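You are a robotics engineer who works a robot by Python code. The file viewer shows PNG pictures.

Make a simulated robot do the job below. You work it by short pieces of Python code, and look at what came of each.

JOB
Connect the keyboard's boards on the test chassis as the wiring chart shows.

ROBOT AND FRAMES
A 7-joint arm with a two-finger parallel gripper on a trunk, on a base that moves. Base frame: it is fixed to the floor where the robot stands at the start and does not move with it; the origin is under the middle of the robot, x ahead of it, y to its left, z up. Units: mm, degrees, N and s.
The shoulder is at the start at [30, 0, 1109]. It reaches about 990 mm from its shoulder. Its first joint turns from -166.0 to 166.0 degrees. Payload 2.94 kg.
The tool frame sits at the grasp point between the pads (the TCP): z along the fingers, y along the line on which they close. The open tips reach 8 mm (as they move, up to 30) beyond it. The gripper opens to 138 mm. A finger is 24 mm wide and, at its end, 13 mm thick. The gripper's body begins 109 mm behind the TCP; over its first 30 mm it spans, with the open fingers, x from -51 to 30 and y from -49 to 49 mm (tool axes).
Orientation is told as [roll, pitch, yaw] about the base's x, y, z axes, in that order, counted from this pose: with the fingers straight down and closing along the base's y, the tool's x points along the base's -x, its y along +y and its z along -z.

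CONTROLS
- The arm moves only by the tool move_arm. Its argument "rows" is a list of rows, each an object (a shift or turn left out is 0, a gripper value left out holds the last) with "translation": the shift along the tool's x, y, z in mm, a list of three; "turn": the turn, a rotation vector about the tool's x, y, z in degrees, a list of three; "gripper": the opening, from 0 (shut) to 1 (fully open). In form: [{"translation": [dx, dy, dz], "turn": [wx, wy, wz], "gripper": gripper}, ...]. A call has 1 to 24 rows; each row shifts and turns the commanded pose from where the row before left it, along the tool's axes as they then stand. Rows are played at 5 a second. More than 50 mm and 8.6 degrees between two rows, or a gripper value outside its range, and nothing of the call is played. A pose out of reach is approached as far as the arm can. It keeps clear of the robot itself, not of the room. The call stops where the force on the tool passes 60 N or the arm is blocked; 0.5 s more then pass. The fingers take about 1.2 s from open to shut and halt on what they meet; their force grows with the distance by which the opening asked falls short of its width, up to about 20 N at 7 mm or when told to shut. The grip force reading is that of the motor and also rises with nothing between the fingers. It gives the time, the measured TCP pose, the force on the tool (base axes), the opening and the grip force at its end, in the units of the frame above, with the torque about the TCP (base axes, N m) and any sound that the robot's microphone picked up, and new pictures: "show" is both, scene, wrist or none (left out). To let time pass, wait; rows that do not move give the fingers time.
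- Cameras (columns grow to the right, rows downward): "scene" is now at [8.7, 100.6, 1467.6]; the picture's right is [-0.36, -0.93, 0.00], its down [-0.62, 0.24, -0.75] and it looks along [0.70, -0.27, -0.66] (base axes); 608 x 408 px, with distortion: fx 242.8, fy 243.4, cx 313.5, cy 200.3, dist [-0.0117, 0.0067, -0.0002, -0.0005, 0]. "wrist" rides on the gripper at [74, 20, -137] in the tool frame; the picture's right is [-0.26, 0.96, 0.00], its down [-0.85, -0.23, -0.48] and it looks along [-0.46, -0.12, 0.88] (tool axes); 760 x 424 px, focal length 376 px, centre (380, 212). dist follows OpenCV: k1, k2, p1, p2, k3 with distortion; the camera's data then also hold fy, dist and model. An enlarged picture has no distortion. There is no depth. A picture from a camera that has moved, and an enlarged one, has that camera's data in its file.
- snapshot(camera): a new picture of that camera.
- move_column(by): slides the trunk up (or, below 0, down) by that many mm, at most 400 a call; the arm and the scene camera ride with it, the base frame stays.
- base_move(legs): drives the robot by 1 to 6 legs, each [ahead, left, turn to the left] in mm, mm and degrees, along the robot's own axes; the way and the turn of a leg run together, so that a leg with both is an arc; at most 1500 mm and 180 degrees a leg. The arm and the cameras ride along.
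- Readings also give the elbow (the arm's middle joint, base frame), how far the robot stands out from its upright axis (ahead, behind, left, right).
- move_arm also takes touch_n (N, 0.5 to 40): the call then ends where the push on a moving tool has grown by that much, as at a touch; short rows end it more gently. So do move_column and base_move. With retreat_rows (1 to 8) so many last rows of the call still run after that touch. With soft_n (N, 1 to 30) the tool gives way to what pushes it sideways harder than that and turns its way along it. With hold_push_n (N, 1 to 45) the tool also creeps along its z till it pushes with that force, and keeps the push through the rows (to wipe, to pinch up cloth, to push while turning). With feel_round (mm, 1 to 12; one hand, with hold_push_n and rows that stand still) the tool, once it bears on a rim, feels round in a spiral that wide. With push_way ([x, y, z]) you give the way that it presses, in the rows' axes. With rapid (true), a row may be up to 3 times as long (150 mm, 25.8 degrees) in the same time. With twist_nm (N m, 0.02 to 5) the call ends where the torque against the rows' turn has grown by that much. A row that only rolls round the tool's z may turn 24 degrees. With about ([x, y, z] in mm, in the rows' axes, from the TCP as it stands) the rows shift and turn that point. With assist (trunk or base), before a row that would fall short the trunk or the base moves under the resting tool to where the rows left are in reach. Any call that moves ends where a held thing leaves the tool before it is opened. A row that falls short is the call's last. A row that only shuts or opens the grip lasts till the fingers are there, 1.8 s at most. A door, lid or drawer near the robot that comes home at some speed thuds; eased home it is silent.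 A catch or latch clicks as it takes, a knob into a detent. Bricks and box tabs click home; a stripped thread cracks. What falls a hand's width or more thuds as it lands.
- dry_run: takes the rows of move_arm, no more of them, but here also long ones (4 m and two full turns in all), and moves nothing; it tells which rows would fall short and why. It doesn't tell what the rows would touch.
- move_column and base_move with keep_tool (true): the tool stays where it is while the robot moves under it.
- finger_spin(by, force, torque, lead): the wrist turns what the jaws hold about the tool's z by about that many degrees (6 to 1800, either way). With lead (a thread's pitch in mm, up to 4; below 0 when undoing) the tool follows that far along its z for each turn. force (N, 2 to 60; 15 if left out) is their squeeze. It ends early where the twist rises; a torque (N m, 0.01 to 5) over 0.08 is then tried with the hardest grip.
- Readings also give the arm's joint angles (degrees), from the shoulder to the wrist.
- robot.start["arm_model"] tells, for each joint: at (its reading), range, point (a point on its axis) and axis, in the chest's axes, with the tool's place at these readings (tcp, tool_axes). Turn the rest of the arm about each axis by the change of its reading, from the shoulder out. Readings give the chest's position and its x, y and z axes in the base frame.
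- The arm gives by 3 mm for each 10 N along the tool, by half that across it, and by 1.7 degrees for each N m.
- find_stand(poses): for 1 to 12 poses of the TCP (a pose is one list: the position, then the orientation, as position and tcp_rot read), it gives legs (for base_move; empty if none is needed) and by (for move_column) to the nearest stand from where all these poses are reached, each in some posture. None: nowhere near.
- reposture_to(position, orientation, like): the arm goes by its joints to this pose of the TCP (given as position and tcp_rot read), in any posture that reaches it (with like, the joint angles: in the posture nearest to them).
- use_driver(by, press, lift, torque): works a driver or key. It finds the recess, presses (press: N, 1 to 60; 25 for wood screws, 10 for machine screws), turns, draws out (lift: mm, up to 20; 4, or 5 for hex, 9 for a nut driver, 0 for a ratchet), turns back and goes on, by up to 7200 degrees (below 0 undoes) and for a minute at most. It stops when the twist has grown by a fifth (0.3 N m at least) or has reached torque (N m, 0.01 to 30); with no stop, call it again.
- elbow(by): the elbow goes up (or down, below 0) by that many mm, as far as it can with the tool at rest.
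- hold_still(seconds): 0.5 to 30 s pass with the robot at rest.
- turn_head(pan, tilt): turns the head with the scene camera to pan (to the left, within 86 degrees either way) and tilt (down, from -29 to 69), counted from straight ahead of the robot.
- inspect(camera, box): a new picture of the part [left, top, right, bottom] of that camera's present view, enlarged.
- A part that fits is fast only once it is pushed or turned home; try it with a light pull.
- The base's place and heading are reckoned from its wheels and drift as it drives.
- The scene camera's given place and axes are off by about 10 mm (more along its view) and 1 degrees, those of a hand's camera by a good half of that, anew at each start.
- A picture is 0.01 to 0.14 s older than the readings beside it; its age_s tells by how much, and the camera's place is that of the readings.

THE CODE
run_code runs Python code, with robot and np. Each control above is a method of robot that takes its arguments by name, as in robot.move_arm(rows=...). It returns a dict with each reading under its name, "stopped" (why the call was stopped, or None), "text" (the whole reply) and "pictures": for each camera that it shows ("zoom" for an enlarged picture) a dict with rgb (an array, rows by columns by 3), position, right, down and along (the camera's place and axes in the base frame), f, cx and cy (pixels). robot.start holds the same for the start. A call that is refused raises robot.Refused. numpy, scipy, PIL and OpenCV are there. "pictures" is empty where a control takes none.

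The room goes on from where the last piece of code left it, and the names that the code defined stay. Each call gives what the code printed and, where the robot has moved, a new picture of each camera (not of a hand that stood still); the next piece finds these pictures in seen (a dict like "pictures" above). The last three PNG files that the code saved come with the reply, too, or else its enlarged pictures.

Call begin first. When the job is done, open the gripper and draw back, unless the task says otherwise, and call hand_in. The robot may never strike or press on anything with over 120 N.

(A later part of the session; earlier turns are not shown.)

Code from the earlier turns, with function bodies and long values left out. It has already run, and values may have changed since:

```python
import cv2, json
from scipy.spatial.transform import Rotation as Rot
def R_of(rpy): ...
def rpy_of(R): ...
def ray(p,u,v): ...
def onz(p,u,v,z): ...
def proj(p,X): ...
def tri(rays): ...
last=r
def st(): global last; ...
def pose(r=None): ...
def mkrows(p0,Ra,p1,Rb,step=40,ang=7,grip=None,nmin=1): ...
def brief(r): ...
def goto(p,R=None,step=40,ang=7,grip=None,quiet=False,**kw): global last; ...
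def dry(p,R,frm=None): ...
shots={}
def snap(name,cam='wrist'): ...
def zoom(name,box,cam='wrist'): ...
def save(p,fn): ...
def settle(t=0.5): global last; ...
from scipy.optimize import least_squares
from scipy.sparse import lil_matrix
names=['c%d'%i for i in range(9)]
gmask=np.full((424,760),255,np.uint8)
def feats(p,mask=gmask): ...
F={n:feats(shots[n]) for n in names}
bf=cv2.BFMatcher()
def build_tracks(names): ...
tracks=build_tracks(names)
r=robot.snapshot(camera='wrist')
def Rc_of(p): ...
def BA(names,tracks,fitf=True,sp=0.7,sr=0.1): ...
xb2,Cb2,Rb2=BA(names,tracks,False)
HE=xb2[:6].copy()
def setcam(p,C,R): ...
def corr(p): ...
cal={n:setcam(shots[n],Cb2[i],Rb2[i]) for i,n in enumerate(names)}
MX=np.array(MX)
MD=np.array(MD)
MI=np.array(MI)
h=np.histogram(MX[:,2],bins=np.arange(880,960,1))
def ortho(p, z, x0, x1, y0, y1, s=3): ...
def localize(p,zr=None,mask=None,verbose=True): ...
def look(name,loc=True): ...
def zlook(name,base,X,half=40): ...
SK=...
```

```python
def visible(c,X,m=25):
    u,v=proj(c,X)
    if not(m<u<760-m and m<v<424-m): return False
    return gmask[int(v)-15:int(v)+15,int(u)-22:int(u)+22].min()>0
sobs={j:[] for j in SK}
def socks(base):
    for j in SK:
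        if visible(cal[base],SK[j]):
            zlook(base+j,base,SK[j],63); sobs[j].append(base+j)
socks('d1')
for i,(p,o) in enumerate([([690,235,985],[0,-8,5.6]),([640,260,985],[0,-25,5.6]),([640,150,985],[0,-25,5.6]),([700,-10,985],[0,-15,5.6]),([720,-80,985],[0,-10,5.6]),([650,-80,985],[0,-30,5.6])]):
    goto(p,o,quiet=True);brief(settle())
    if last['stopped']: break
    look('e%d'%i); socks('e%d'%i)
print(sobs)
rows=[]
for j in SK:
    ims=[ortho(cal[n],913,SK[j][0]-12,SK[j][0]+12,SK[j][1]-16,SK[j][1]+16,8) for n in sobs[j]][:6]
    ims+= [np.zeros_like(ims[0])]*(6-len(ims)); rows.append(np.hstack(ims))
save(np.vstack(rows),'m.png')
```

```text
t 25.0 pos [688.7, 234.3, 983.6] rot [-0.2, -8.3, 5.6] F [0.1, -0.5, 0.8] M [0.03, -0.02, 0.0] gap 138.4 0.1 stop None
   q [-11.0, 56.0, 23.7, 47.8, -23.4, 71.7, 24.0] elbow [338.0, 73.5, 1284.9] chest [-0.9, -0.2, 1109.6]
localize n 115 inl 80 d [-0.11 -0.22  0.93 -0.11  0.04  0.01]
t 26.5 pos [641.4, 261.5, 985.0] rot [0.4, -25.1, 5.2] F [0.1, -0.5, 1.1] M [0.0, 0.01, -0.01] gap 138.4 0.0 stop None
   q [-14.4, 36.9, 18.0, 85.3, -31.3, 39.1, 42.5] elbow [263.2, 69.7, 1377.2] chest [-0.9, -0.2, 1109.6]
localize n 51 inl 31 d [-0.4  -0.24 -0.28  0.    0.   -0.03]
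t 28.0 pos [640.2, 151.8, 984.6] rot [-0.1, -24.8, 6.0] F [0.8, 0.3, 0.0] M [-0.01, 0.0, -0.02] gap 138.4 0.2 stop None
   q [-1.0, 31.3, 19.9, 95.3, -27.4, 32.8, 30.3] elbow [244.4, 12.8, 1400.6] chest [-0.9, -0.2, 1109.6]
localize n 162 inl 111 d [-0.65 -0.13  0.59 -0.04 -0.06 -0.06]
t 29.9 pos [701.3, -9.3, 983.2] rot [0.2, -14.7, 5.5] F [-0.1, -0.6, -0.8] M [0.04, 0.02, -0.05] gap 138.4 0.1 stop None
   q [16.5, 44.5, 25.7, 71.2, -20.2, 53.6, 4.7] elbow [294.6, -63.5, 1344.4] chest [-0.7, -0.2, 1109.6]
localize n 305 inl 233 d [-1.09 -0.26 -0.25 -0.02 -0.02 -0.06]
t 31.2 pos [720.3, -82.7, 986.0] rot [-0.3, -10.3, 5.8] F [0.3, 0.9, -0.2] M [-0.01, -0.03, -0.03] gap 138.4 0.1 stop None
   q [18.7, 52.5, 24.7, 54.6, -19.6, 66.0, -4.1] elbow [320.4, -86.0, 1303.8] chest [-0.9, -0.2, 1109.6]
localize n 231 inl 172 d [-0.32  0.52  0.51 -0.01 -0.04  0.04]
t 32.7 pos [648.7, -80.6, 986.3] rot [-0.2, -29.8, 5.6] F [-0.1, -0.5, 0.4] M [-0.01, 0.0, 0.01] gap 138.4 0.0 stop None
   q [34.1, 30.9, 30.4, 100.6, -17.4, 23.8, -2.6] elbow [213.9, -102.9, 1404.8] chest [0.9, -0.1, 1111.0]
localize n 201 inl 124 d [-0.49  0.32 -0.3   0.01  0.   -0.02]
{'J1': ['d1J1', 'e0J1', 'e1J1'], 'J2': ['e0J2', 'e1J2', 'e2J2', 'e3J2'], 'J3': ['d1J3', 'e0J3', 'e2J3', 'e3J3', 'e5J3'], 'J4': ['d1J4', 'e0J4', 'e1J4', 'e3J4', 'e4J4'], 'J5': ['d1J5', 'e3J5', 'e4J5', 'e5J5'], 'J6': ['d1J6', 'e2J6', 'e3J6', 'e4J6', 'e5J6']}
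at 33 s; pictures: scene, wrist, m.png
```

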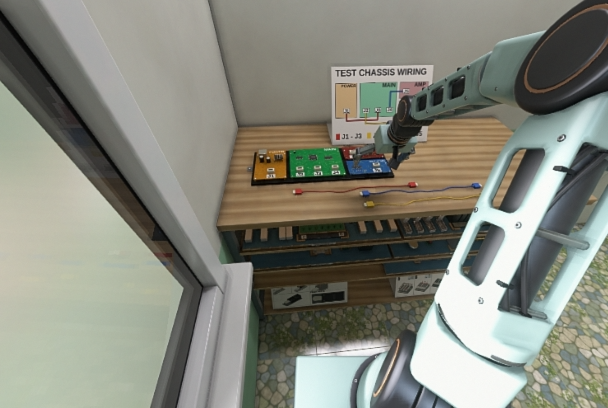

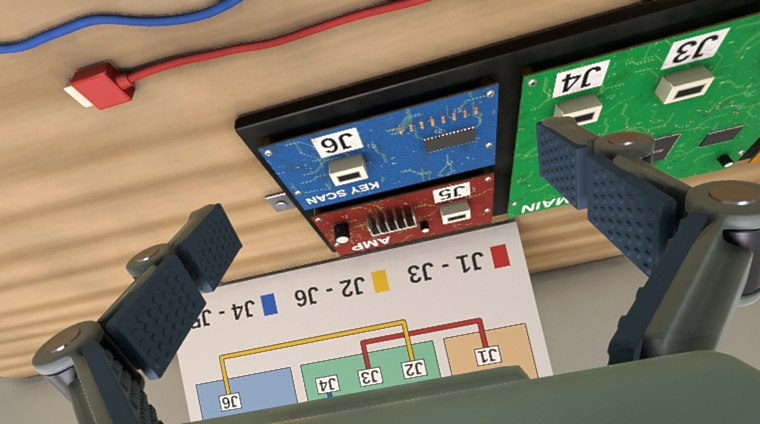

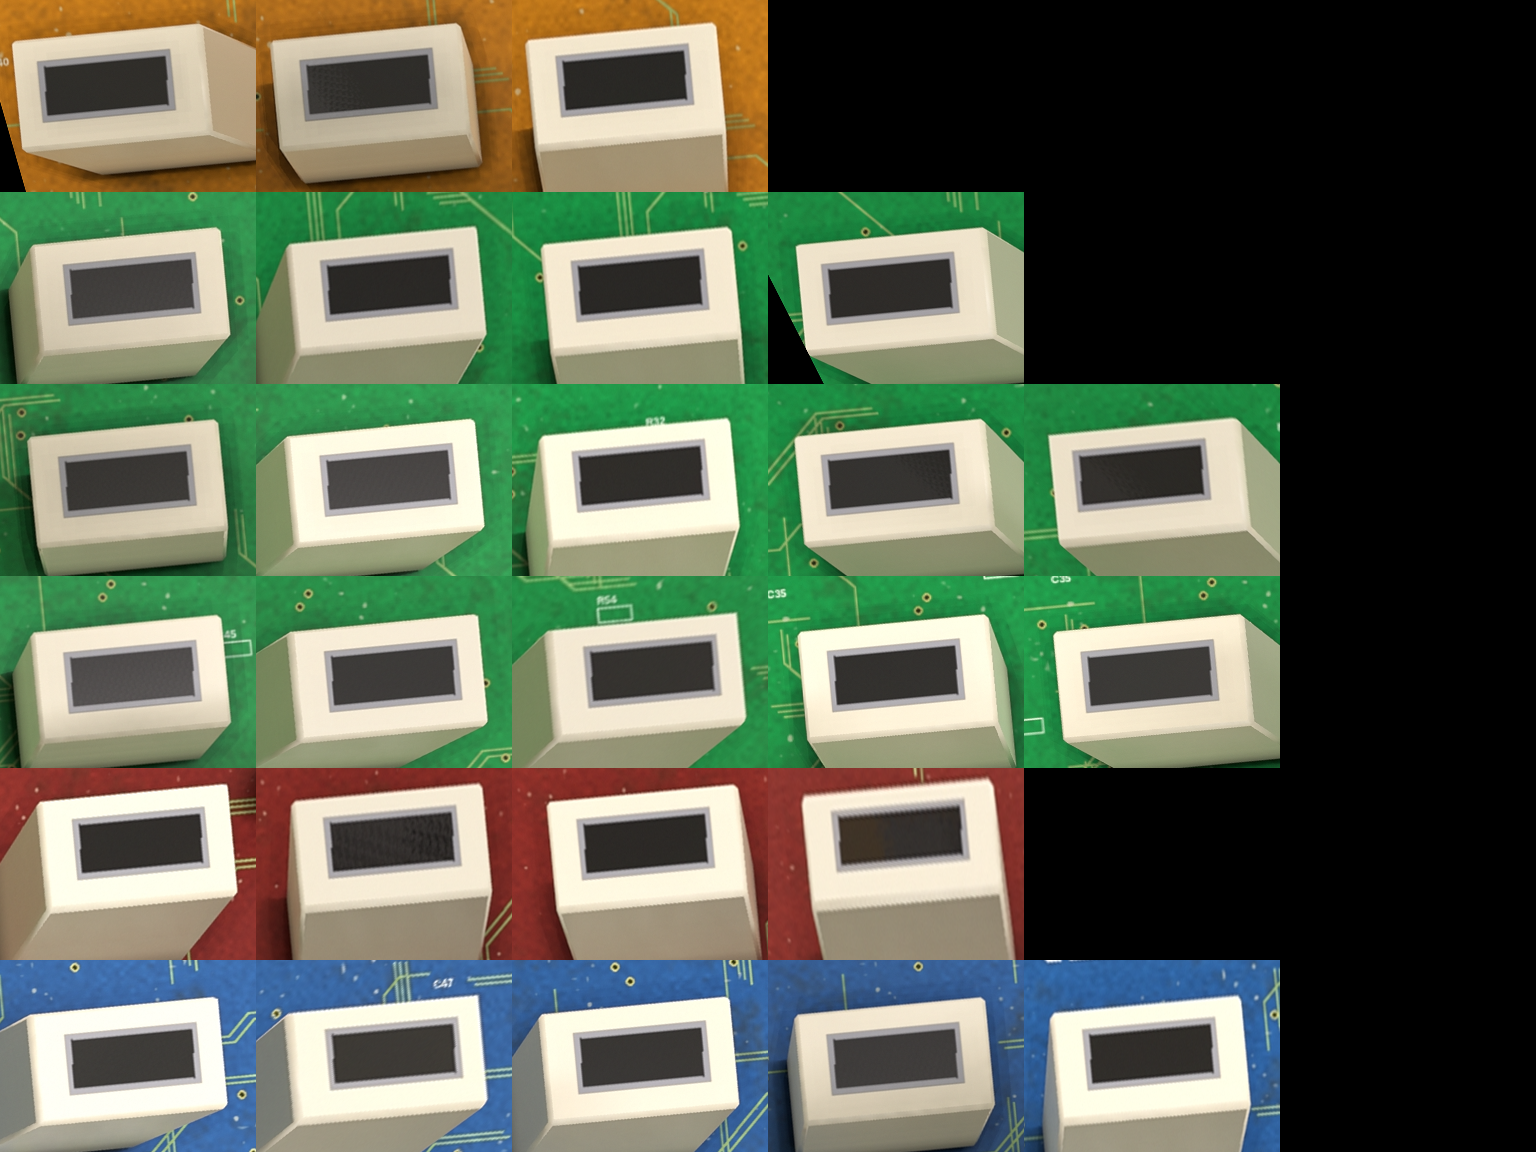

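```python
def mouth(c,X):
    s=10; o=ortho(c,X[2],X[0]-9,X[0]+9,X[1]-13,X[1]+13,s)
    g=cv2.cvtColor(o,cv2.COLOR_RGB2GRAY).astype(float)
    white=np.percentile(g,85); m=(g<white*0.85).astype(np.uint8)
    n,lab,stt,cen=cv2.connectedComponentsWithStats(m)
    k=lab[g.shape[0]//2,g.shape[1]//2]
    ys,xs=np.nonzero(lab==k)
    P=np.stack([X[0]+9-ys/s,X[1]+13-xs/s],1); c0=P.mean(0); w,V=np.linalg.eigh(np.cov((P-c0).T))
    a=np.degrees(np.arctan2(-V[0,1]*np.sign(V[1,1]),abs(V[1,1])))
    return np.r_[c0,X[2]],np.sqrt(12*w),a
for it in range(2):
  for j in SK:
    ms=[mouth(cal[n],SK[j]) for n in sobs[j]]
    X,e=tri([(cal[n]['position'],(m[0]-cal[n]['position'])/np.linalg.norm(m[0]-cal[n]['position'])) for n,m in zip(sobs[j],ms)])
    SK[j]=X
    if it: print(j,X,np.array(e),np.median([m[1] for m in ms],0),np.median([m[2] for m in ms]))
ims=[ortho(cal[n],SK[j][2],SK[j][0]-8,SK[j][0]+8,SK[j][1]-13,SK[j][1]+13,24) for j,n in [('J3','d1J3'),('J4','d1J4'),('J1','e0J1'),('J6','e4J6')]]
save(np.vstack([np.hstack(ims[:2]),np.hstack(ims[2:])]),'m.png')
goto([650,-80,1010],[0,0,0],quiet=True)
goto([600,20,1000],[0,0,60],quiet=True)
goto([580,10,960],[0,-20,-0+90-180],quiet=True) if False else None
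brief(settle())
```

```text
J1 [685.39 286.32 914.06] [0.01 0.04 0.03] [ 7.73 16.71] 5.4511481724470725
J2 [695.4  182.09 913.91] [0.01 0.03 0.05 0.03] [ 7.7  16.66] 5.454083630207482
J3 [701.54 117.56 914.01] [0.02 0.03 0.03 0.03 0.03] [ 7.72 16.67] 5.43986651565934
J4 [707.71  52.96 913.92] [0.06 0.03 0.05 0.03 0.06] [ 7.7  16.65] 5.490896038615276
J5 [805.16 -22.96 914.08] [0.   0.02 0.04 0.03] [ 7.65 16.64] 5.419314478360738
J6 [ 722.38 -101.04  913.88] [0.05 0.07 0.04 0.04 0.04] [ 7.65 16.62] 5.42423320447808
t 36.8 pos [599.5, 20.6, 1003.2] rot [-0.1, 0.2, 60.0] F [-0.1, -0.3, 0.8] M [0.02, 0.03, 0.03] gap 138.4 0.1 stop None
   q [21.6, 40.5, 38.6, 78.3, -25.9, 70.0, -40.8] elbow [274.2, -74.3, 1364.7] chest [0.3, -0.4, 1108.5]
at 37 s; pictures: scene, wrist, m.png
```

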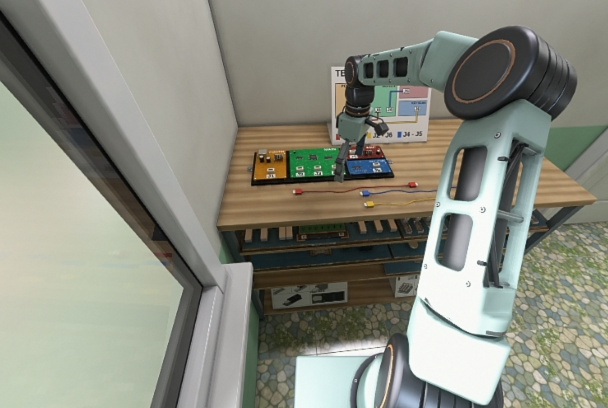

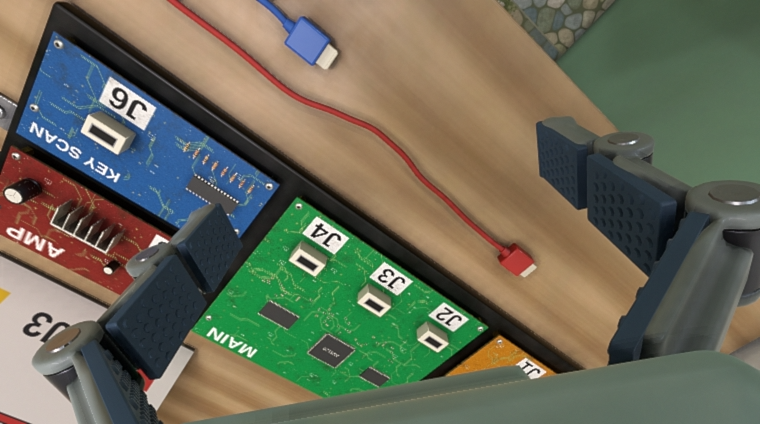

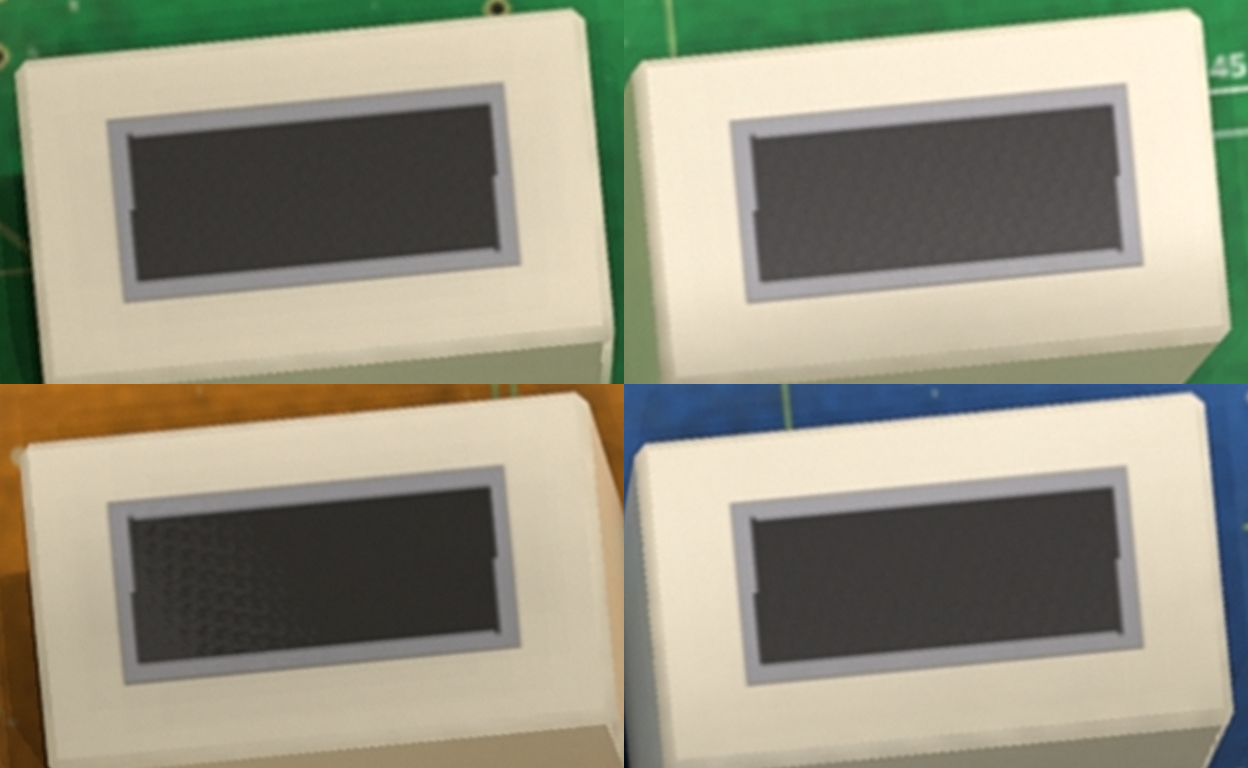

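```python
goto([610,-150,990],[0,0,90],quiet=True);brief(settle())
look('f0'); zlook('f0r','f0',[640,-221,882],63)
goto([620,-220,960],[0,0,90],quiet=True);brief(settle())
look('f1'); zlook('f1r','f1',[640,-221,882],63)
goto([620,-290,960],[0,-10,90],quiet=True);brief(settle())
look('f2'); zlook('f2r','f2',[640,-221,882],63)
```

```text
t 38.7 pos [611.1, -150.1, 989.0] rot [0.3, 0.0, 90.0] F [1.0, -0.7, -0.2] M [0.02, -0.03, -0.01] gap 138.4 0.1 stop None
   q [37.8, 47.9, 42.9, 70.2, -31.7, 73.7, -85.8] elbow [265.9, -158.9, 1330.5] chest [0.3, -0.4, 1108.9]
localize n 124 inl 88 d [ 0.69  0.26 -0.1  -0.04 -0.1  -0.02]
t 40.0 pos [619.3, -218.6, 961.0] rot [-0.1, 0.1, 90.0] F [0.3, 0.2, 0.8] M [0.0, 0.02, -0.03] gap 138.4 0.1 stop None
   q [40.4, 53.6, 40.6, 63.1, -33.1, 73.8, -93.2] elbow [280.0, -181.3, 1304.3] chest [0.3, -0.4, 1108.9]
localize n 71 inl 42 d [-1.04  1.47  0.7   0.15 -0.    0.12]
t 41.3 pos [620.7, -289.2, 960.0] rot [-0.2, -10.3, 90.0] F [1.0, 0.0, 0.6] M [0.01, -0.04, 0.03] gap 138.4 0.0 stop None
   q [43.8, 65.5, 44.3, 40.4, -29.9, 86.9, -107.6] elbow [288.4, -216.7, 1238.6] chest [-0.1, 0.0, 1110.9]
localize n 25 inl 9 d [ 0.29 -0.08 -0.08  0.   -0.04 -0.02]
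at 41 s; pictures: scene, wrist, 103_zoom.png, 107_zoom.png, 111_zoom.png
```

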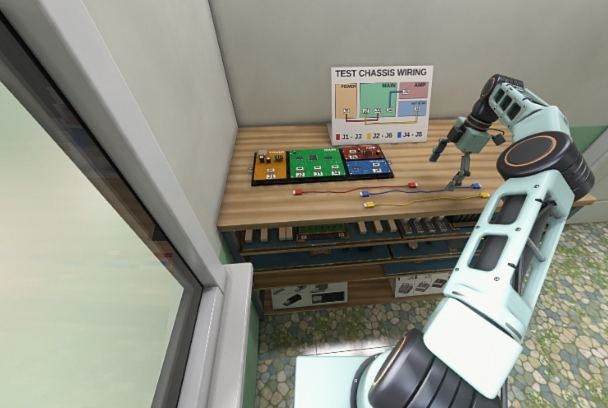

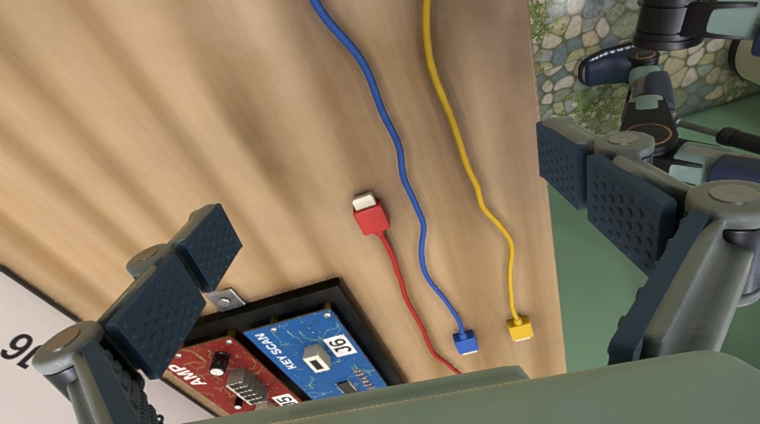

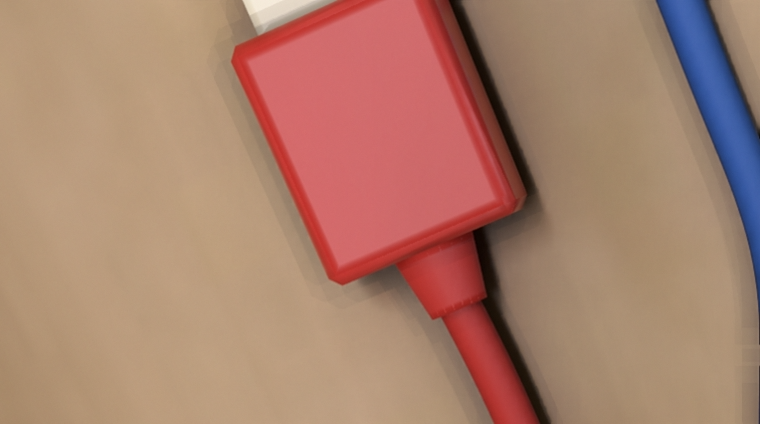

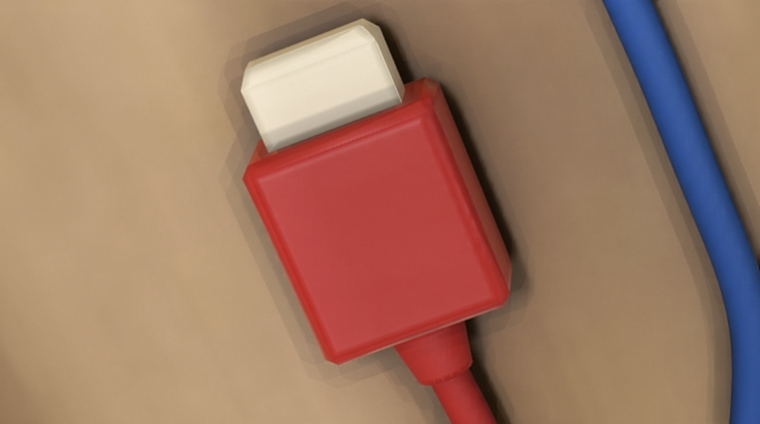

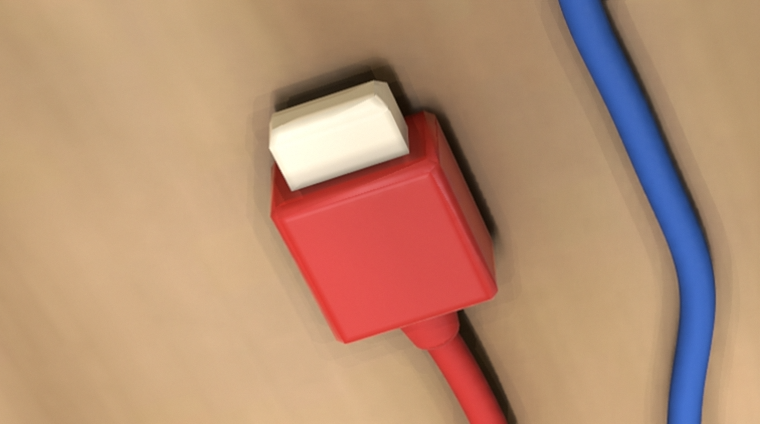

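```python
for nm,ob in dict(FL=[('f0r',(246,62)),('f1r',(260,180)),('f2r',(283,224))],FR=[('f1r',(423,120)),('f2r',(431,177))],RL=[('f0r',(337,268)),('f1r',(335,350)),('f2r',(345,338))],RR=[('f0r',(503,200)),('f1r',(492,294)),('f2r',(490,292))],
   noseRootL=[('f0r',(258,34)),('f1r',(268,152)),('f2r',(293,190))],noseRootR=[('f1r',(402,103)),('f2r',(409,153))],noseShL=[('f1r',(241,93)),('f2r',(269,147))],tipTR=[('f1r',(363,22)),('f2r',(378,94))],botFR=[('f1r',(426,77)),('f2r',(427,111))],boot=[('f0r',(461,308)),('f1r',(447,378)),('f2r',(441,345))]).items():
    print(nm,tri([ray(cal[a],*uv) for a,uv in ob]))
ims=[ortho(cal[n],885,620,660,-250,-195,10) for n in ['f0r','f1r','f2r']]
save(np.hstack(ims),'m.png')
goto([560,-150,1060],[0,0,90],quiet=True)
last=robot.move_arm(rows=[{'gripper':0.22}]); brief(settle(1))
robot.turn_head(pan=-15,tilt=35)
s=snap('s1','scene'); u,v=proj(s,[560,-150,1130]); zoom('s1z',[u-70,v-55,u+70,v+55],'scene')
```

```text
FL (array([ 648.81, -229.59,  890.7 ]), [np.float64(0.15469032582413786), np.float64(0.22483416326454567), np.float64(0.3792962994456396)])
FR (array([ 631.79, -231.08,  890.56]), [np.float64(0.012465599545442336), np.float64(0.01246559954534698)])
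RL (array([ 647.2 , -210.96,  890.26]), [np.float64(0.12755784914025015), np.float64(0.07819476321146844), np.float64(0.18463648932539825)])
RR (array([ 629.91, -212.38,  889.74]), [np.float64(0.26799378459936185), np.float64(0.5221887536705764), np.float64(0.25472618131292923)])
noseRootL (array([ 647.44, -231.49,  887.78]), [np.float64(0.15722933593525343), np.float64(0.23746263348442515), np.float64(0.09651988886111719)])
noseRootR (array([ 633.8 , -232.26,  886.93]), [np.float64(0.03801541122825884), np.float64(0.03801541122836635)])
noseShL (array([ 648.51, -237.1 ,  886.4 ]), [np.float64(0.01337158104087918), np.float64(0.013371581041078636)])
tipTR (array([ 635.12, -240.47,  886.22]), [np.float64(0.011856679301998133), np.float64(0.011856679302097653)])
botFR (array([ 631.56, -232.51,  880.33]), [np.float64(0.14799739423306407), np.float64(0.1479973942329943)])
boot (array([ 637.43, -204.29,  887.67]), [np.float64(0.23886920802611253), np.float64(0.21543791237718316), np.float64(0.02387847052450692)])
t 44.8 pos [559.5, -148.8, 1057.5] rot [0.0, 0.0, 90.0] F [-0.6, 0.1, -0.6] M [-0.01, -0.01, 0.02] gap 30.4 0.1 stop None
   q [46.2, 37.2, 48.7, 78.9, -28.0, 76.3, -86.8] elbow [212.2, -152.5, 1384.6] chest [1.0, 0.4, 1109.6]
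at 46 s; pictures: scene, wrist, m.png
```

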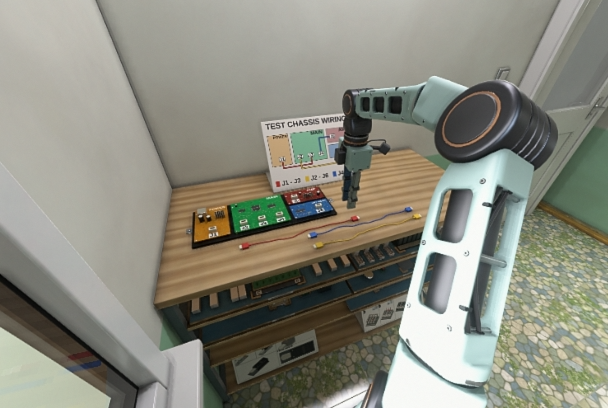

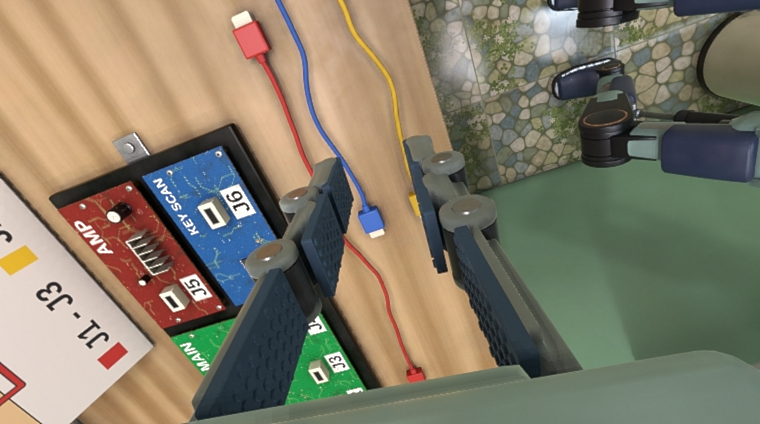

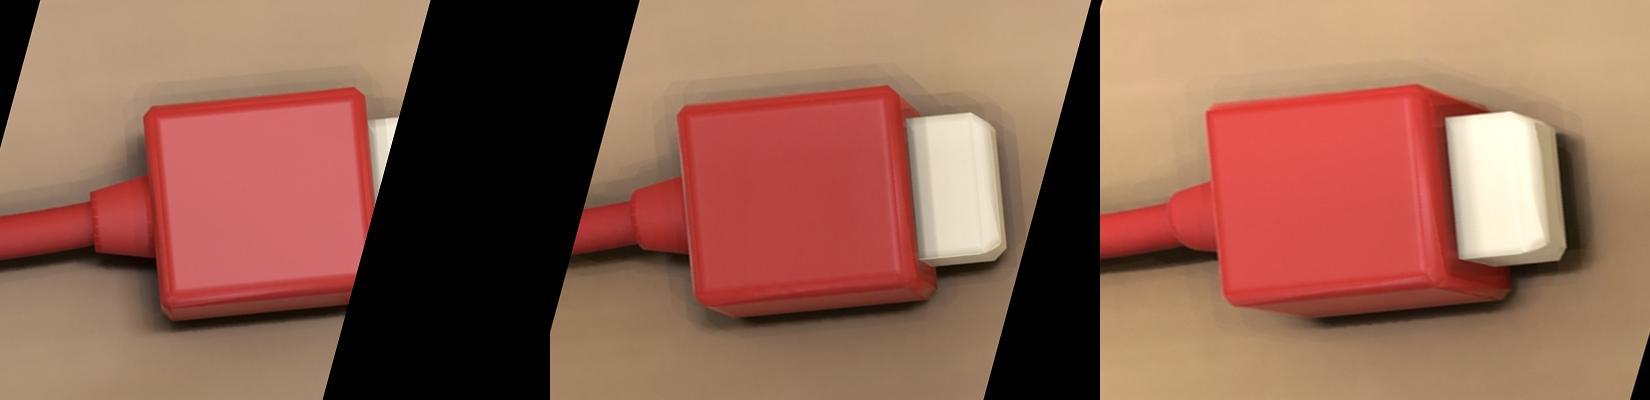

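```python
ws=[p for n,p in shots.items() if abs(p['f']-375.8)<0.1]
tC=np.mean([p['R'].T@(p['position']-p['tcp']) for p in ws],0)
M=np.mean([p['R'].T@Rc_of(p) for p in ws],0);U,_,Vt=np.linalg.svd(M);tR=U@Vt
print(len(ws),tC,np.std([p['R'].T@(p['position']-p['tcp']) for p in ws],0))
tCc=tC+tR@HE[:3]; tRc=tR@Rot.from_rotvec(np.radians(HE[3:])).as_matrix(); print(tCc)
def intool(p): return setcam(p,tCc,tRc)
def tool_of(c):
    R=Rc_of(c)@tRc.T; return c['position']-R@tCc,R
def onplane(p,u,v,ax,val):
    o,d=ray(p,u,v); return o+d*(val-o[ax])/d[ax]
z=zoom('g30',[270,120,490,243]); 
last=robot.move_arm(rows=[{'gripper':20/138.4}]); brief(settle(1))
z=zoom('g20',[270,120,490,243])
s=snap('s1','scene'); u,v=proj(s,[560,-150,1130]); zoom('s1z',[u-70,v-55,u+70,v+55],'scene');
```

```text
20 [  73.93   19.76 -137.36] [0.66 0.82 0.65]
[  66.49   19.01 -141.33]
t 47.5 pos [559.5, -148.8, 1057.4] rot [0.0, 0.0, 90.0] F [-0.6, -0.2, 0.0] M [0.01, -0.01, -0.01] gap 20.5 0.1 stop None
   q [46.2, 37.2, 48.7, 78.9, -28.0, 76.3, -86.8] elbow [212.2, -152.5, 1384.6] chest [1.0, 0.4, 1109.6]
at 48 s; pictures: scene, wrist, 120_zoom.png, 123_zoom.png, 125_zoom.png
```

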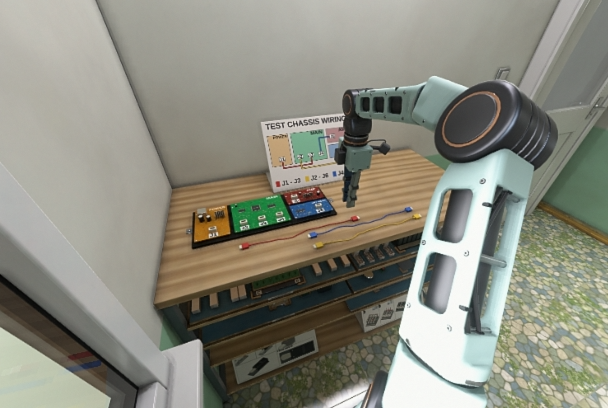

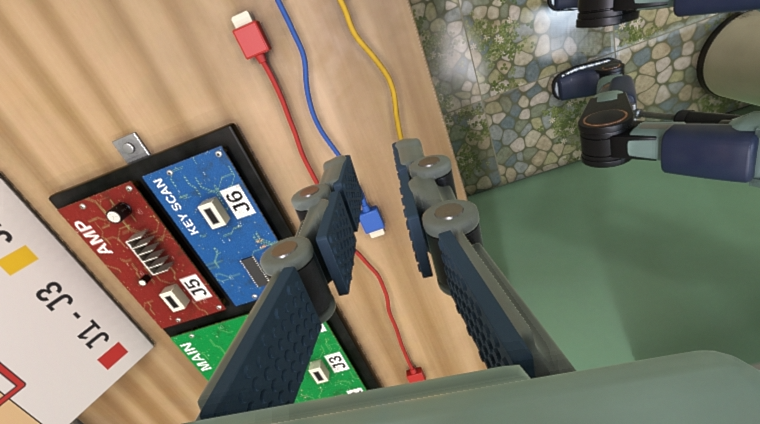

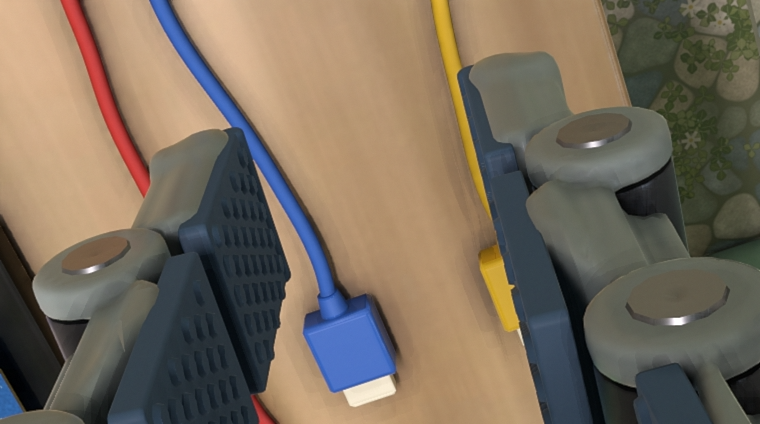

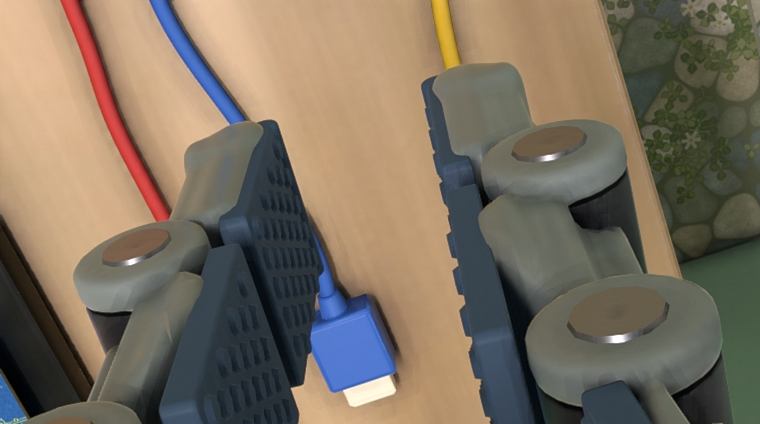

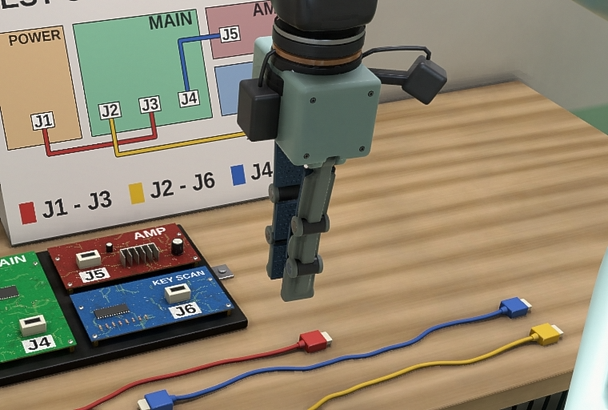

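```python
g=intool(shots['g20'])
for nm,uv in dict(tipN=(274,121),tipF=(322,268),rearN=(243,215),rearF=(304,385)).items():
    print(nm,onplane(g,*uv,1,-10.25),onplane(g,*uv,1,-11.25),onplane(g,*uv,0,12 if nm[-1]=='N' else -12))
for nm,uv in dict(tipN=(422,82),rearN=(443,170)).items():
    print(nm,onplane(g,*uv,0,12),onplane(g,*uv,0,11))
g=intool(shots['g30'])
for nm,uv in dict(tipN=(241,128),tipF=(291,275),rearN=(206,224),rearF=(266,391)).items():
    print(nm,onplane(g,*uv,1,-15.2),onplane(g,*uv,1,-16.2),onplane(g,*uv,0,12 if nm[-1]=='N' else -12))
for nm,uv in dict(tipN=(458,73),rearN=(488,160)).items():
    print(nm,onplane(g,*uv,0,12),onplane(g,*uv,0,11))
```

```text
tipN [ 11.74 -10.25  26.65] [  9.87 -11.25  32.39] [ 12.   -10.11  25.86]
tipF [-11.55 -10.25  27.  ] [-14.21 -11.25  32.75] [-12.   -10.42  27.97]
rearN [ 14.45 -10.25 -10.75] [ 12.67 -11.25  -6.29] [ 12.   -11.63  -4.61]
rearF [ -8.78 -10.25  -9.83] [-11.35 -11.25  -5.33] [-12.  -11.5  -4.2]
tipN [12.   10.59 26.11] [11.   10.44 29.18]
rearN [12.   11.99 -6.13] [11.   11.86 -3.64]
tipN [ 11.47 -15.2   28.14] [  9.87 -16.2   33.09] [ 12.   -14.87  26.52]
tipF [-12.13 -15.2   28.43] [-14.42 -16.2   33.4 ] [-12.   -15.15  28.16]
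rearN [ 13.43 -15.2   -8.11] [ 11.88 -16.2   -4.22] [ 12.   -16.12  -4.53]
rearF [ -9.16 -15.2   -8.49] [-11.37 -16.2   -4.61] [-12.   -16.48  -3.51]
tipN [12.   15.54 25.97] [11.   15.47 29.04]
rearN [12.   17.12 -6.49] [11.   17.08 -4.01]
at 48 s; pictures: none, as the robot has not moved
```

```python
from scipy.spatial import ConvexHull
from scipy.ndimage import map_coordinates, gaussian_filter
DIM=dict(W=20.,L=21.5,T=11.,b=0.9,nw=14.4,nt=5.4,nl=9.,cl=3.,cw=1.2)
def bodyV(D):
    V=[]
    h=np.array([D['T']/2,D['W']/2,D['L']/2]);b=D['b']
    for sx in(-1,1):
      for sy in(-1,1):
        for sz in(-1,1):
            s=np.array([sx,sy,sz])
            for k in range(3):
                q=h-b; q[k]=h[k]; V.append(s*q-[0,0,D['L']/2])
    return np.array(V)
def noseV(D):
    V=[]
    for sx in(-1,1):
      for sy in(-1,1):
        V+=[[sx*D['nt']/2,sy*D['nw']/2,0],[sx*D['nt']/2,sy*D['nw']/2,D['nl']-D['cl']],[sx*(D['nt']/2-D['cw']),sy*(D['nw']/2-D['cw']),D['nl']]]
    return np.array(V)
def projN(c,X):
    P=X-c['position'];w=P@c['along']
    return np.stack([c['cx']+c['f']*(P@c['right'])/w,c['cy']+c.get('fy',c['f'])*(P@c['down'])/w],1)
def inside(poly,q,m=0): return np.array([cv2.pointPolygonTest(poly.astype(np.float32),(float(a),float(b)),True)>m for a,b in q])
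def samples(c,o,R,D,occ=None,sp=6):
    out=[];Vs=[bodyV(D),noseV(D)]
    uv=[projN(c,V@R.T+o) for V in Vs];H=[ConvexHull(u).vertices for u in uv]
    front=(R.T@(c['position']-o))[2]>0
    boot=np.array([[r*np.cos(t),r*np.sin(t),z] for r,z in[(4.5,-D['L']),(3.3,-D['L']-7)] for t in np.linspace(0,6.28,12)])
    ub=projN(c,boot@R.T+o);ub=ub[ConvexHull(ub).vertices]
    for k in range(2):
        h=H[k]
        for i in range(len(h)):
            a,b=h[i],h[(i+1)%len(h)];A,B=uv[k][a],uv[k][b];L=np.linalg.norm(B-A)
            n=int(L/sp)
            if n<2: continue
            t=(np.arange(n)+0.5)/n;q=A+t[:,None]*(B-A);nr=np.array([(B-A)[1],-(B-A)[0]])/L
            ok=(q[:,0]>12)&(q[:,0]<c['rgb'].shape[1]-12)&(q[:,1]>12)&(q[:,1]<c['rgb'].shape[0]-12)
            if k==0:
                ok&=~inside(ub,q,-4)
                if front: ok&=~inside(uv[1][H[1]],q,-4)
            elif not front: ok&=~inside(uv[0][H[0]],q,-4)
            if occ is not None: ok&=~occ(q)
            out+=[(k,a,b,tt,*nr) for tt in t[ok]]
    return np.array(out)
def spos(c,o,R,D,S):
    V=np.vstack([bodyV(D),noseV(D)]);u=projN(c,V@R.T+o)
    a=(S[:,1]+24*S[:,0]).astype(int);b=(S[:,2]+24*S[:,0]).astype(int)
    return u[a]+S[:,3:4]*(u[b]-u[a])
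def classmaps(c,col):
    im=gaussian_filter(c['rgb'].astype(float),(0.8,0.8,0))+6;r,g,b=im[...,0],im[...,1],im[...,2]
    if col=='r': m=np.clip((np.log(r/g)-0.3)/0.4,0,1)
    if col=='b': m=np.clip((np.log(b/r)+0.15)/0.6,0,1)*np.clip((np.log(b/g)-0.0)/0.3,0,1)
    if col=='y': m=np.clip((np.log(g/b)-0.35)/0.5,0,1)*np.clip((np.log(r/g)+0.2)/0.2,0,1)
    w=im.min(2)/255*2-np.log(im.max(2)/im.min(2))
    return m,w
def fitplug(cs,o,R,col,D=None,free=(),prior=None,rng=(30,16,8,5,4),occ=None,verbose=True):
    D=dict(D or DIM);maps=[classmaps(c,col) for c in cs];o=np.array(o,float);o0=o.copy();R_0=R.copy();D0=dict(D)
    x=np.zeros(6+len(free)); prior=np.array(prior if prior is not None else [10,10,10,10,10,10],float)
    def un(x):
        d=dict(D0)
        for k,v in zip(free,x[6:]): d[k]=D0[k]+v
        return o0+R_0@x[:3],R_0@Rot.from_rotvec(np.radians(x[3:6])).as_matrix(),d
    for rg in rng:
        o,R,D=un(x);obs=[]
        for c,mp in zip(cs,maps):
            S=samples(c,o,R,D,occ);q=spos(c,o,R,D,S);ts=np.arange(-rg-2,rg+2.01,0.5);nr=S[:,4:6]
            P=q[:,None,:]+ts[None,:,None]*nr[:,None,:]
            v=np.where(S[:,:1]==0,map_coordinates(mp[0],[P[...,1],P[...,0]],order=1,mode='nearest'),map_coordinates(mp[1],[P[...,1],P[...,0]],order=1,mode='nearest'))
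            gr=v[:,:-8]-v[:,8:];gr=gaussian_filter(gr,(0,1.5));k=gr.argmax(1);s=gr.max(1);tt=ts[4:-4][k]
            ok=s>np.where(S[:,0]==0,0.25,0.12)
            obs.append((c,S[ok],(q+tt[:,None]*nr)[ok]))
        def f(x):
            o,R,D=un(x)
            return np.concatenate([((spos(c,o,R,D,S)-Q)*S[:,4:6]).sum(1) for c,S,Q in obs])
        for sc in (rg/2,rg/4):
            e=f(x);w=1/np.sqrt(1+(e/sc)**2)
            x=least_squares(lambda x:np.r_[f(x)*w/3,x[:6]/prior,x[6:]/1.],x).x
    o,R,D=un(x);e=f(x)
    if verbose: print('fit n',len(e),'med',round(np.median(abs(e)),2),'inl',round((abs(e)<1.5).mean(),2),'dx',x[:6],{k:round(D[k],2) for k in free})
    return o,R,D
def overlay(c,o,R,D=None):
    D=D or DIM;im=c['rgb'].copy()
    for V,cl in((bodyV(D),(0,255,0)),(noseV(D),(255,0,255))):
        u=projN(c,V@R.T+o);cv2.polylines(im,[np.round(u[ConvexHull(u).vertices]*16).astype(np.int32)],True,cl,1,cv2.LINE_AA,4)
    return im
def flatR(head):
    n=np.array([np.cos(np.radians(head)),np.sin(np.radians(head)),0]);x=np.array([0,0,1.]);return np.array([x,np.cross(n,x),n]).T
cs=[cal[n] for n in['f0r','f1r','f2r']]
o,R,D=fitplug(cs,[640.4,-231.6,885],flatR(-85),'r',free=('W','L','T','b','nw','nt','nl','cl','cw'))
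print(o,R)
save(np.vstack([overlay(c,o,R,D) for c in cs]),'m.png')
```

```text
fit n 422 med 0.82 inl 0.72 dx [-0.34 -0.24  0.26  0.85 -0.44 -0.55] {'W': np.float64(19.95), 'L': np.float64(21.79), 'T': np.float64(11.5), 'b': np.float64(1.0), 'nw': np.float64(13.91), 'nt': np.float64(5.47), 'nl': np.float64(7.25), 'cl': np.float64(2.83), 'cw': np.float64(0.24)}
[ 640.67 -231.83  884.66] [[ 0.01 -0.99  0.1 ]
 [-0.01 -0.1  -0.99]
 [ 1.    0.01 -0.01]]
at 48 s; pictures: m.png
```

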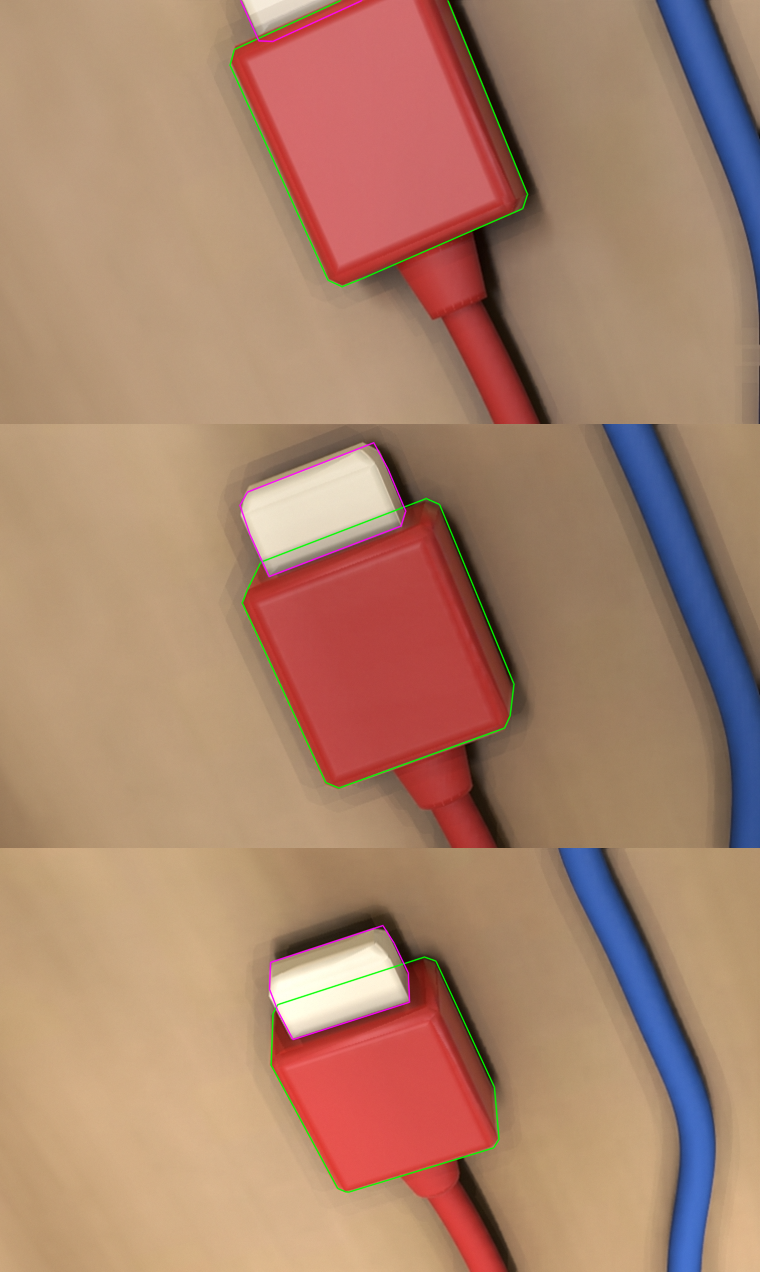

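```python
DIM.update(W=20.,L=22.,T=11.5,b=1.,nw=14.,nt=5.3,nl=8.,cl=2.5,cw=0.9)
ZT=879.2; ZC=ZT+DIM['T']/2
def Ry(a): return Rot.from_euler('y',a,degrees=True).as_matrix()
def grasp_pose(o,Rp,a=45,back=14.5,clear=1.0):
    Rt=Rp@Ry(-a); c1=o+Rp@np.array([-DIM['T']/2+clear,0,-back])
    return c1-Rt@np.array([-12,0,27.5]),Rt
YAW=5.45; RI=R_of([0,0,YAW])
pg,Rg=grasp_pose(np.array([601,198,ZC]),flatR(95)); print(pg,rpy_of(Rg))
pi_,Ri=grasp_pose(SK['J3'],RI); print(pi_,rpy_of(Ri))
robot.turn_head(pan=5,tilt=40)
goto([580,60,1040],[0,0,0],grip=32/138.4)
dry(pg+[0,0,60],Rg)
print(robot.find_stand(poses=[[*map(float,pg),*map(float,rpy_of(Rg))],[*map(float,pi_),*map(float,rpy_of(Ri))]])['text'])
```

```text
[603.22 172.64 908.13] [ -0.  45. -85.]
[678.46 115.35 939.47] [  0.   -45.     5.45]
t 51.8 pos [578.4, 58.4, 1040.1] rot [-0.3, 0.2, 0.0] F [0.6, -0.5, 0.3] M [0.01, -0.03, 0.01] gap 31.6 0.0 stop None
   q [13.9, 33.9, 30.9, 79.6, -18.0, 71.6, 18.4] elbow [251.5, -36.3, 1393.7] chest [0.9, 0.4, 1109.6]
every row is in reach
legs: [[75.0, 0.0, 0.0]]
by: 0.0
at 52 s; pictures: scene, wrist
```

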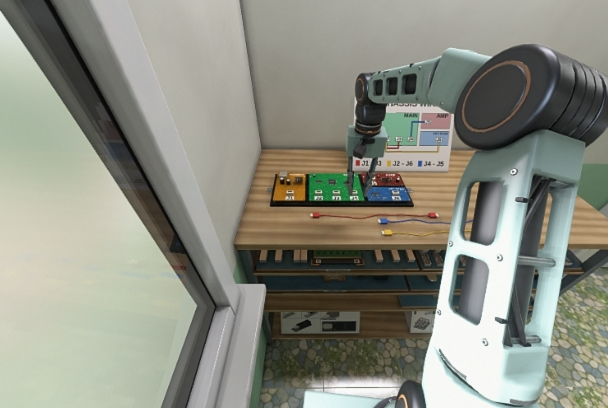

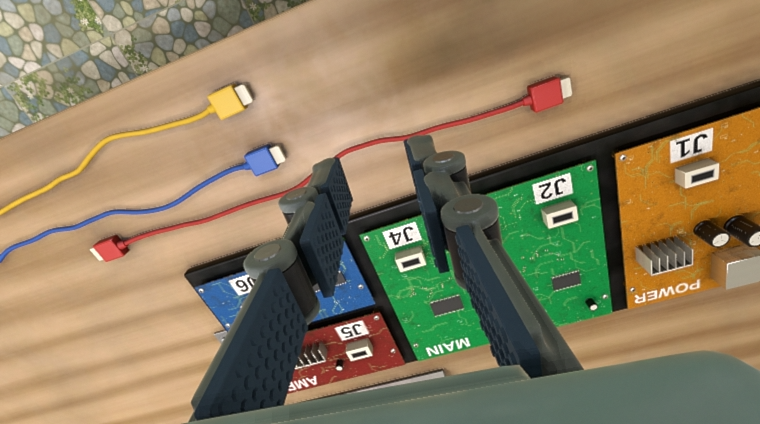

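```python
def drypath(pts,step=120,ang=25):
    p0,Ra=pose();rows=[]
    for p,R in pts:
        rows+=mkrows(p0,Ra,p,R,step,ang);p0,Ra=p,R
    d=robot.dry_run(rows=rows[:24]);print(len(rows),d['text'])
up=np.array([0,0,1.])
drypath([(pg+60*up,Rg),(pg,Rg),(pg+100*up,Rg),(pi_+60*up,Ri),(pi_,Ri)])
for j in SK:
    p,R=grasp_pose(SK[j],RI);print(j,robot.find_stand(poses=[[*map(float,p),*map(float,rpy_of(R))]])['text'].replace('\n',' '),end=' | ');drypath([(p+60*up,R),(p,R)])
for nm,(x,y,h) in dict(rL=(601,198,95),rR=(641,-232,-85),bL=(595,-35,95),bR=(638,-462,-85),yL=(543,-43,95),yR=(590,-475,-85)).items():
    p,R=grasp_pose(np.array([x,y,ZC]),flatR(h));print(nm,robot.find_stand(poses=[[*map(float,p),*map(float,rpy_of(R))]])['text'].replace('\n',' '),end=' | ');drypath([(p+60*up,R),(p,R)])
s=seen['scene']
for uv in [(234,248),(400,250),(265,286),(240,290)]: print(onz(s,*uv,ZT))
```

```text
12 every row is in reach
J1 legs: [] by: 0.0 | 4 every row is in reach
J2 legs: [] by: 0.0 | 3 every row is in reach
J3 legs: [] by: 0.0 | 3 every row is in reach
J4 legs: [] by: 0.0 | 3 every row is in reach
J5 legs: [] by: 0.0 | 3 every row is in reach
J6 legs: [] by: 0.0 | 3 every row is in reach
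rL legs: [[75.0, 0.0, 0.0]] by: 0.0 | 5 every row is in reach
rR legs: [[75.0, 0.0, 0.0]] by: 0.0 | 6 every row is in reach
bL legs: [[75.0, 0.0, 0.0]] by: 0.0 | 5 every row is in reach
bR legs: [[75.0, 0.0, 0.0]] by: 0.0 | 6 every row is in reach
yL legs: [[0.0, -75.0, 0.0]] by: 0.0 | 5 every row is in reach
yR legs: [[75.0, 0.0, 0.0]] by: 0.0 | 6 every row is in reach
[472.91 430.08 879.2 ]
[509.73 -79.32 879.2 ]
[355.07 303.91 879.2 ]
[337.77 367.06 879.2 ]
at 52 s; pictures: scene, wrist
```

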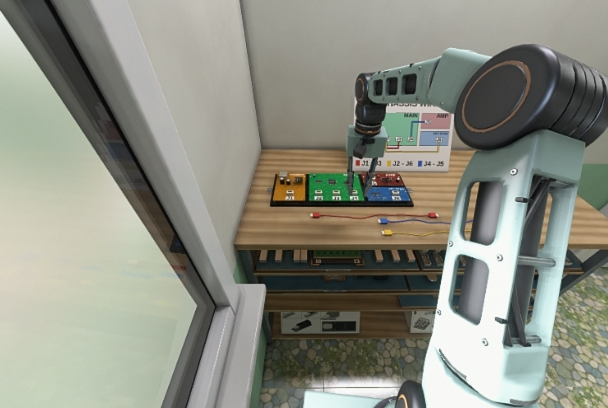

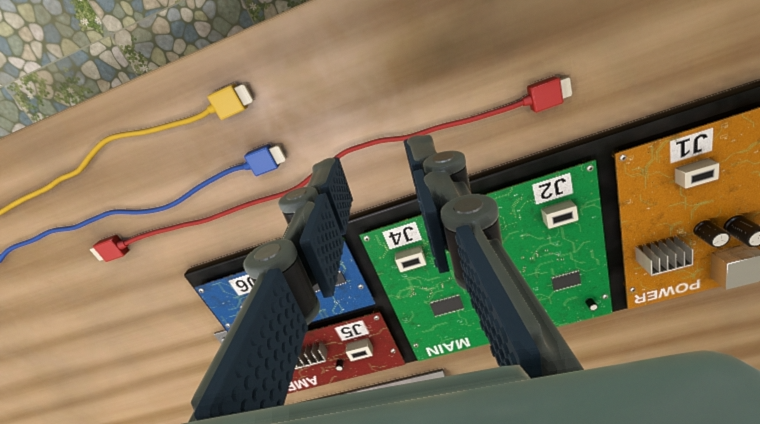

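```python
goto(pg+100*up,Rg)
goto(pg+45*up,Rg,quiet=True);brief(settle())
look('h0'); c=zlook('h0z','h0',[601,190,ZC],63)
def finger_occ(c,gap):
    # projected finger boxes in this picture
    t=setcam(c,tCc,tRc) ;polys=[]
    for s in(-1,1):
        for (x,y0,y1,z0,z1) in[(12.5,gap/2-0.7,gap/2+14,-8,28.5),(16,gap/2+3,gap/2+23,-22,4),(12.5,gap/2,gap/2+16,-50,-8)]:
            V=np.array([[a,s*b,z] for a in(-x,x) for b in(y0,y1) for z in(z0,z1)]);u=projN(t,V);polys.append(u[ConvexHull(u).vertices])
    return lambda q: np.any([inside(P,q,-3) for P in polys],0)
o,R,_=fitplug([c],[601,198,ZC],flatR(95),'r',prior=[0.5,10,10,10,0.5,0.5],rng=(45,30,16,8,5,4),occ=finger_occ(c,last['finger_gap']))
print(o,R); save(overlay(c,o,R),'m.png')
```

```text
t 55.1 pos [605.3, 172.2, 1007.7] rot [-0.1, 44.9, -85.1] F [-0.1, -0.2, -0.2] M [-0.01, 0.03, -0.02] gap 31.6 0.0 stop None
   q [19.6, 47.0, 29.4, 76.7, 26.5, 65.5, 74.8] elbow [303.8, -77.0, 1334.4] chest [0.8, 0.6, 1109.3]
t 56.4 pos [602.6, 173.1, 954.7] rot [-0.1, 45.6, -84.8] F [0.5, -0.3, -0.5] M [0.0, 0.0, -0.01] gap 31.6 0.1 stop None
   q [19.7, 51.3, 28.8, 78.9, 26.8, 60.8, 70.4] elbow [317.3, -85.7, 1310.2] chest [1.0, 0.4, 1109.3]
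localize n 33 inl 24 d [-0.7  -0.64  0.26 -0.04  0.06 -0.02]
fit n 158 med 0.51 inl 0.91 dx [-0.47 -1.57 -2.6   0.56  0.21  0.29] {}
[599.66 195.27 884.48] [[ 0.01  1.   -0.1 ]
 [-0.    0.1   1.  ]
 [ 1.   -0.01  0.  ]]
at 56 s; pictures: scene, wrist, m.png
```

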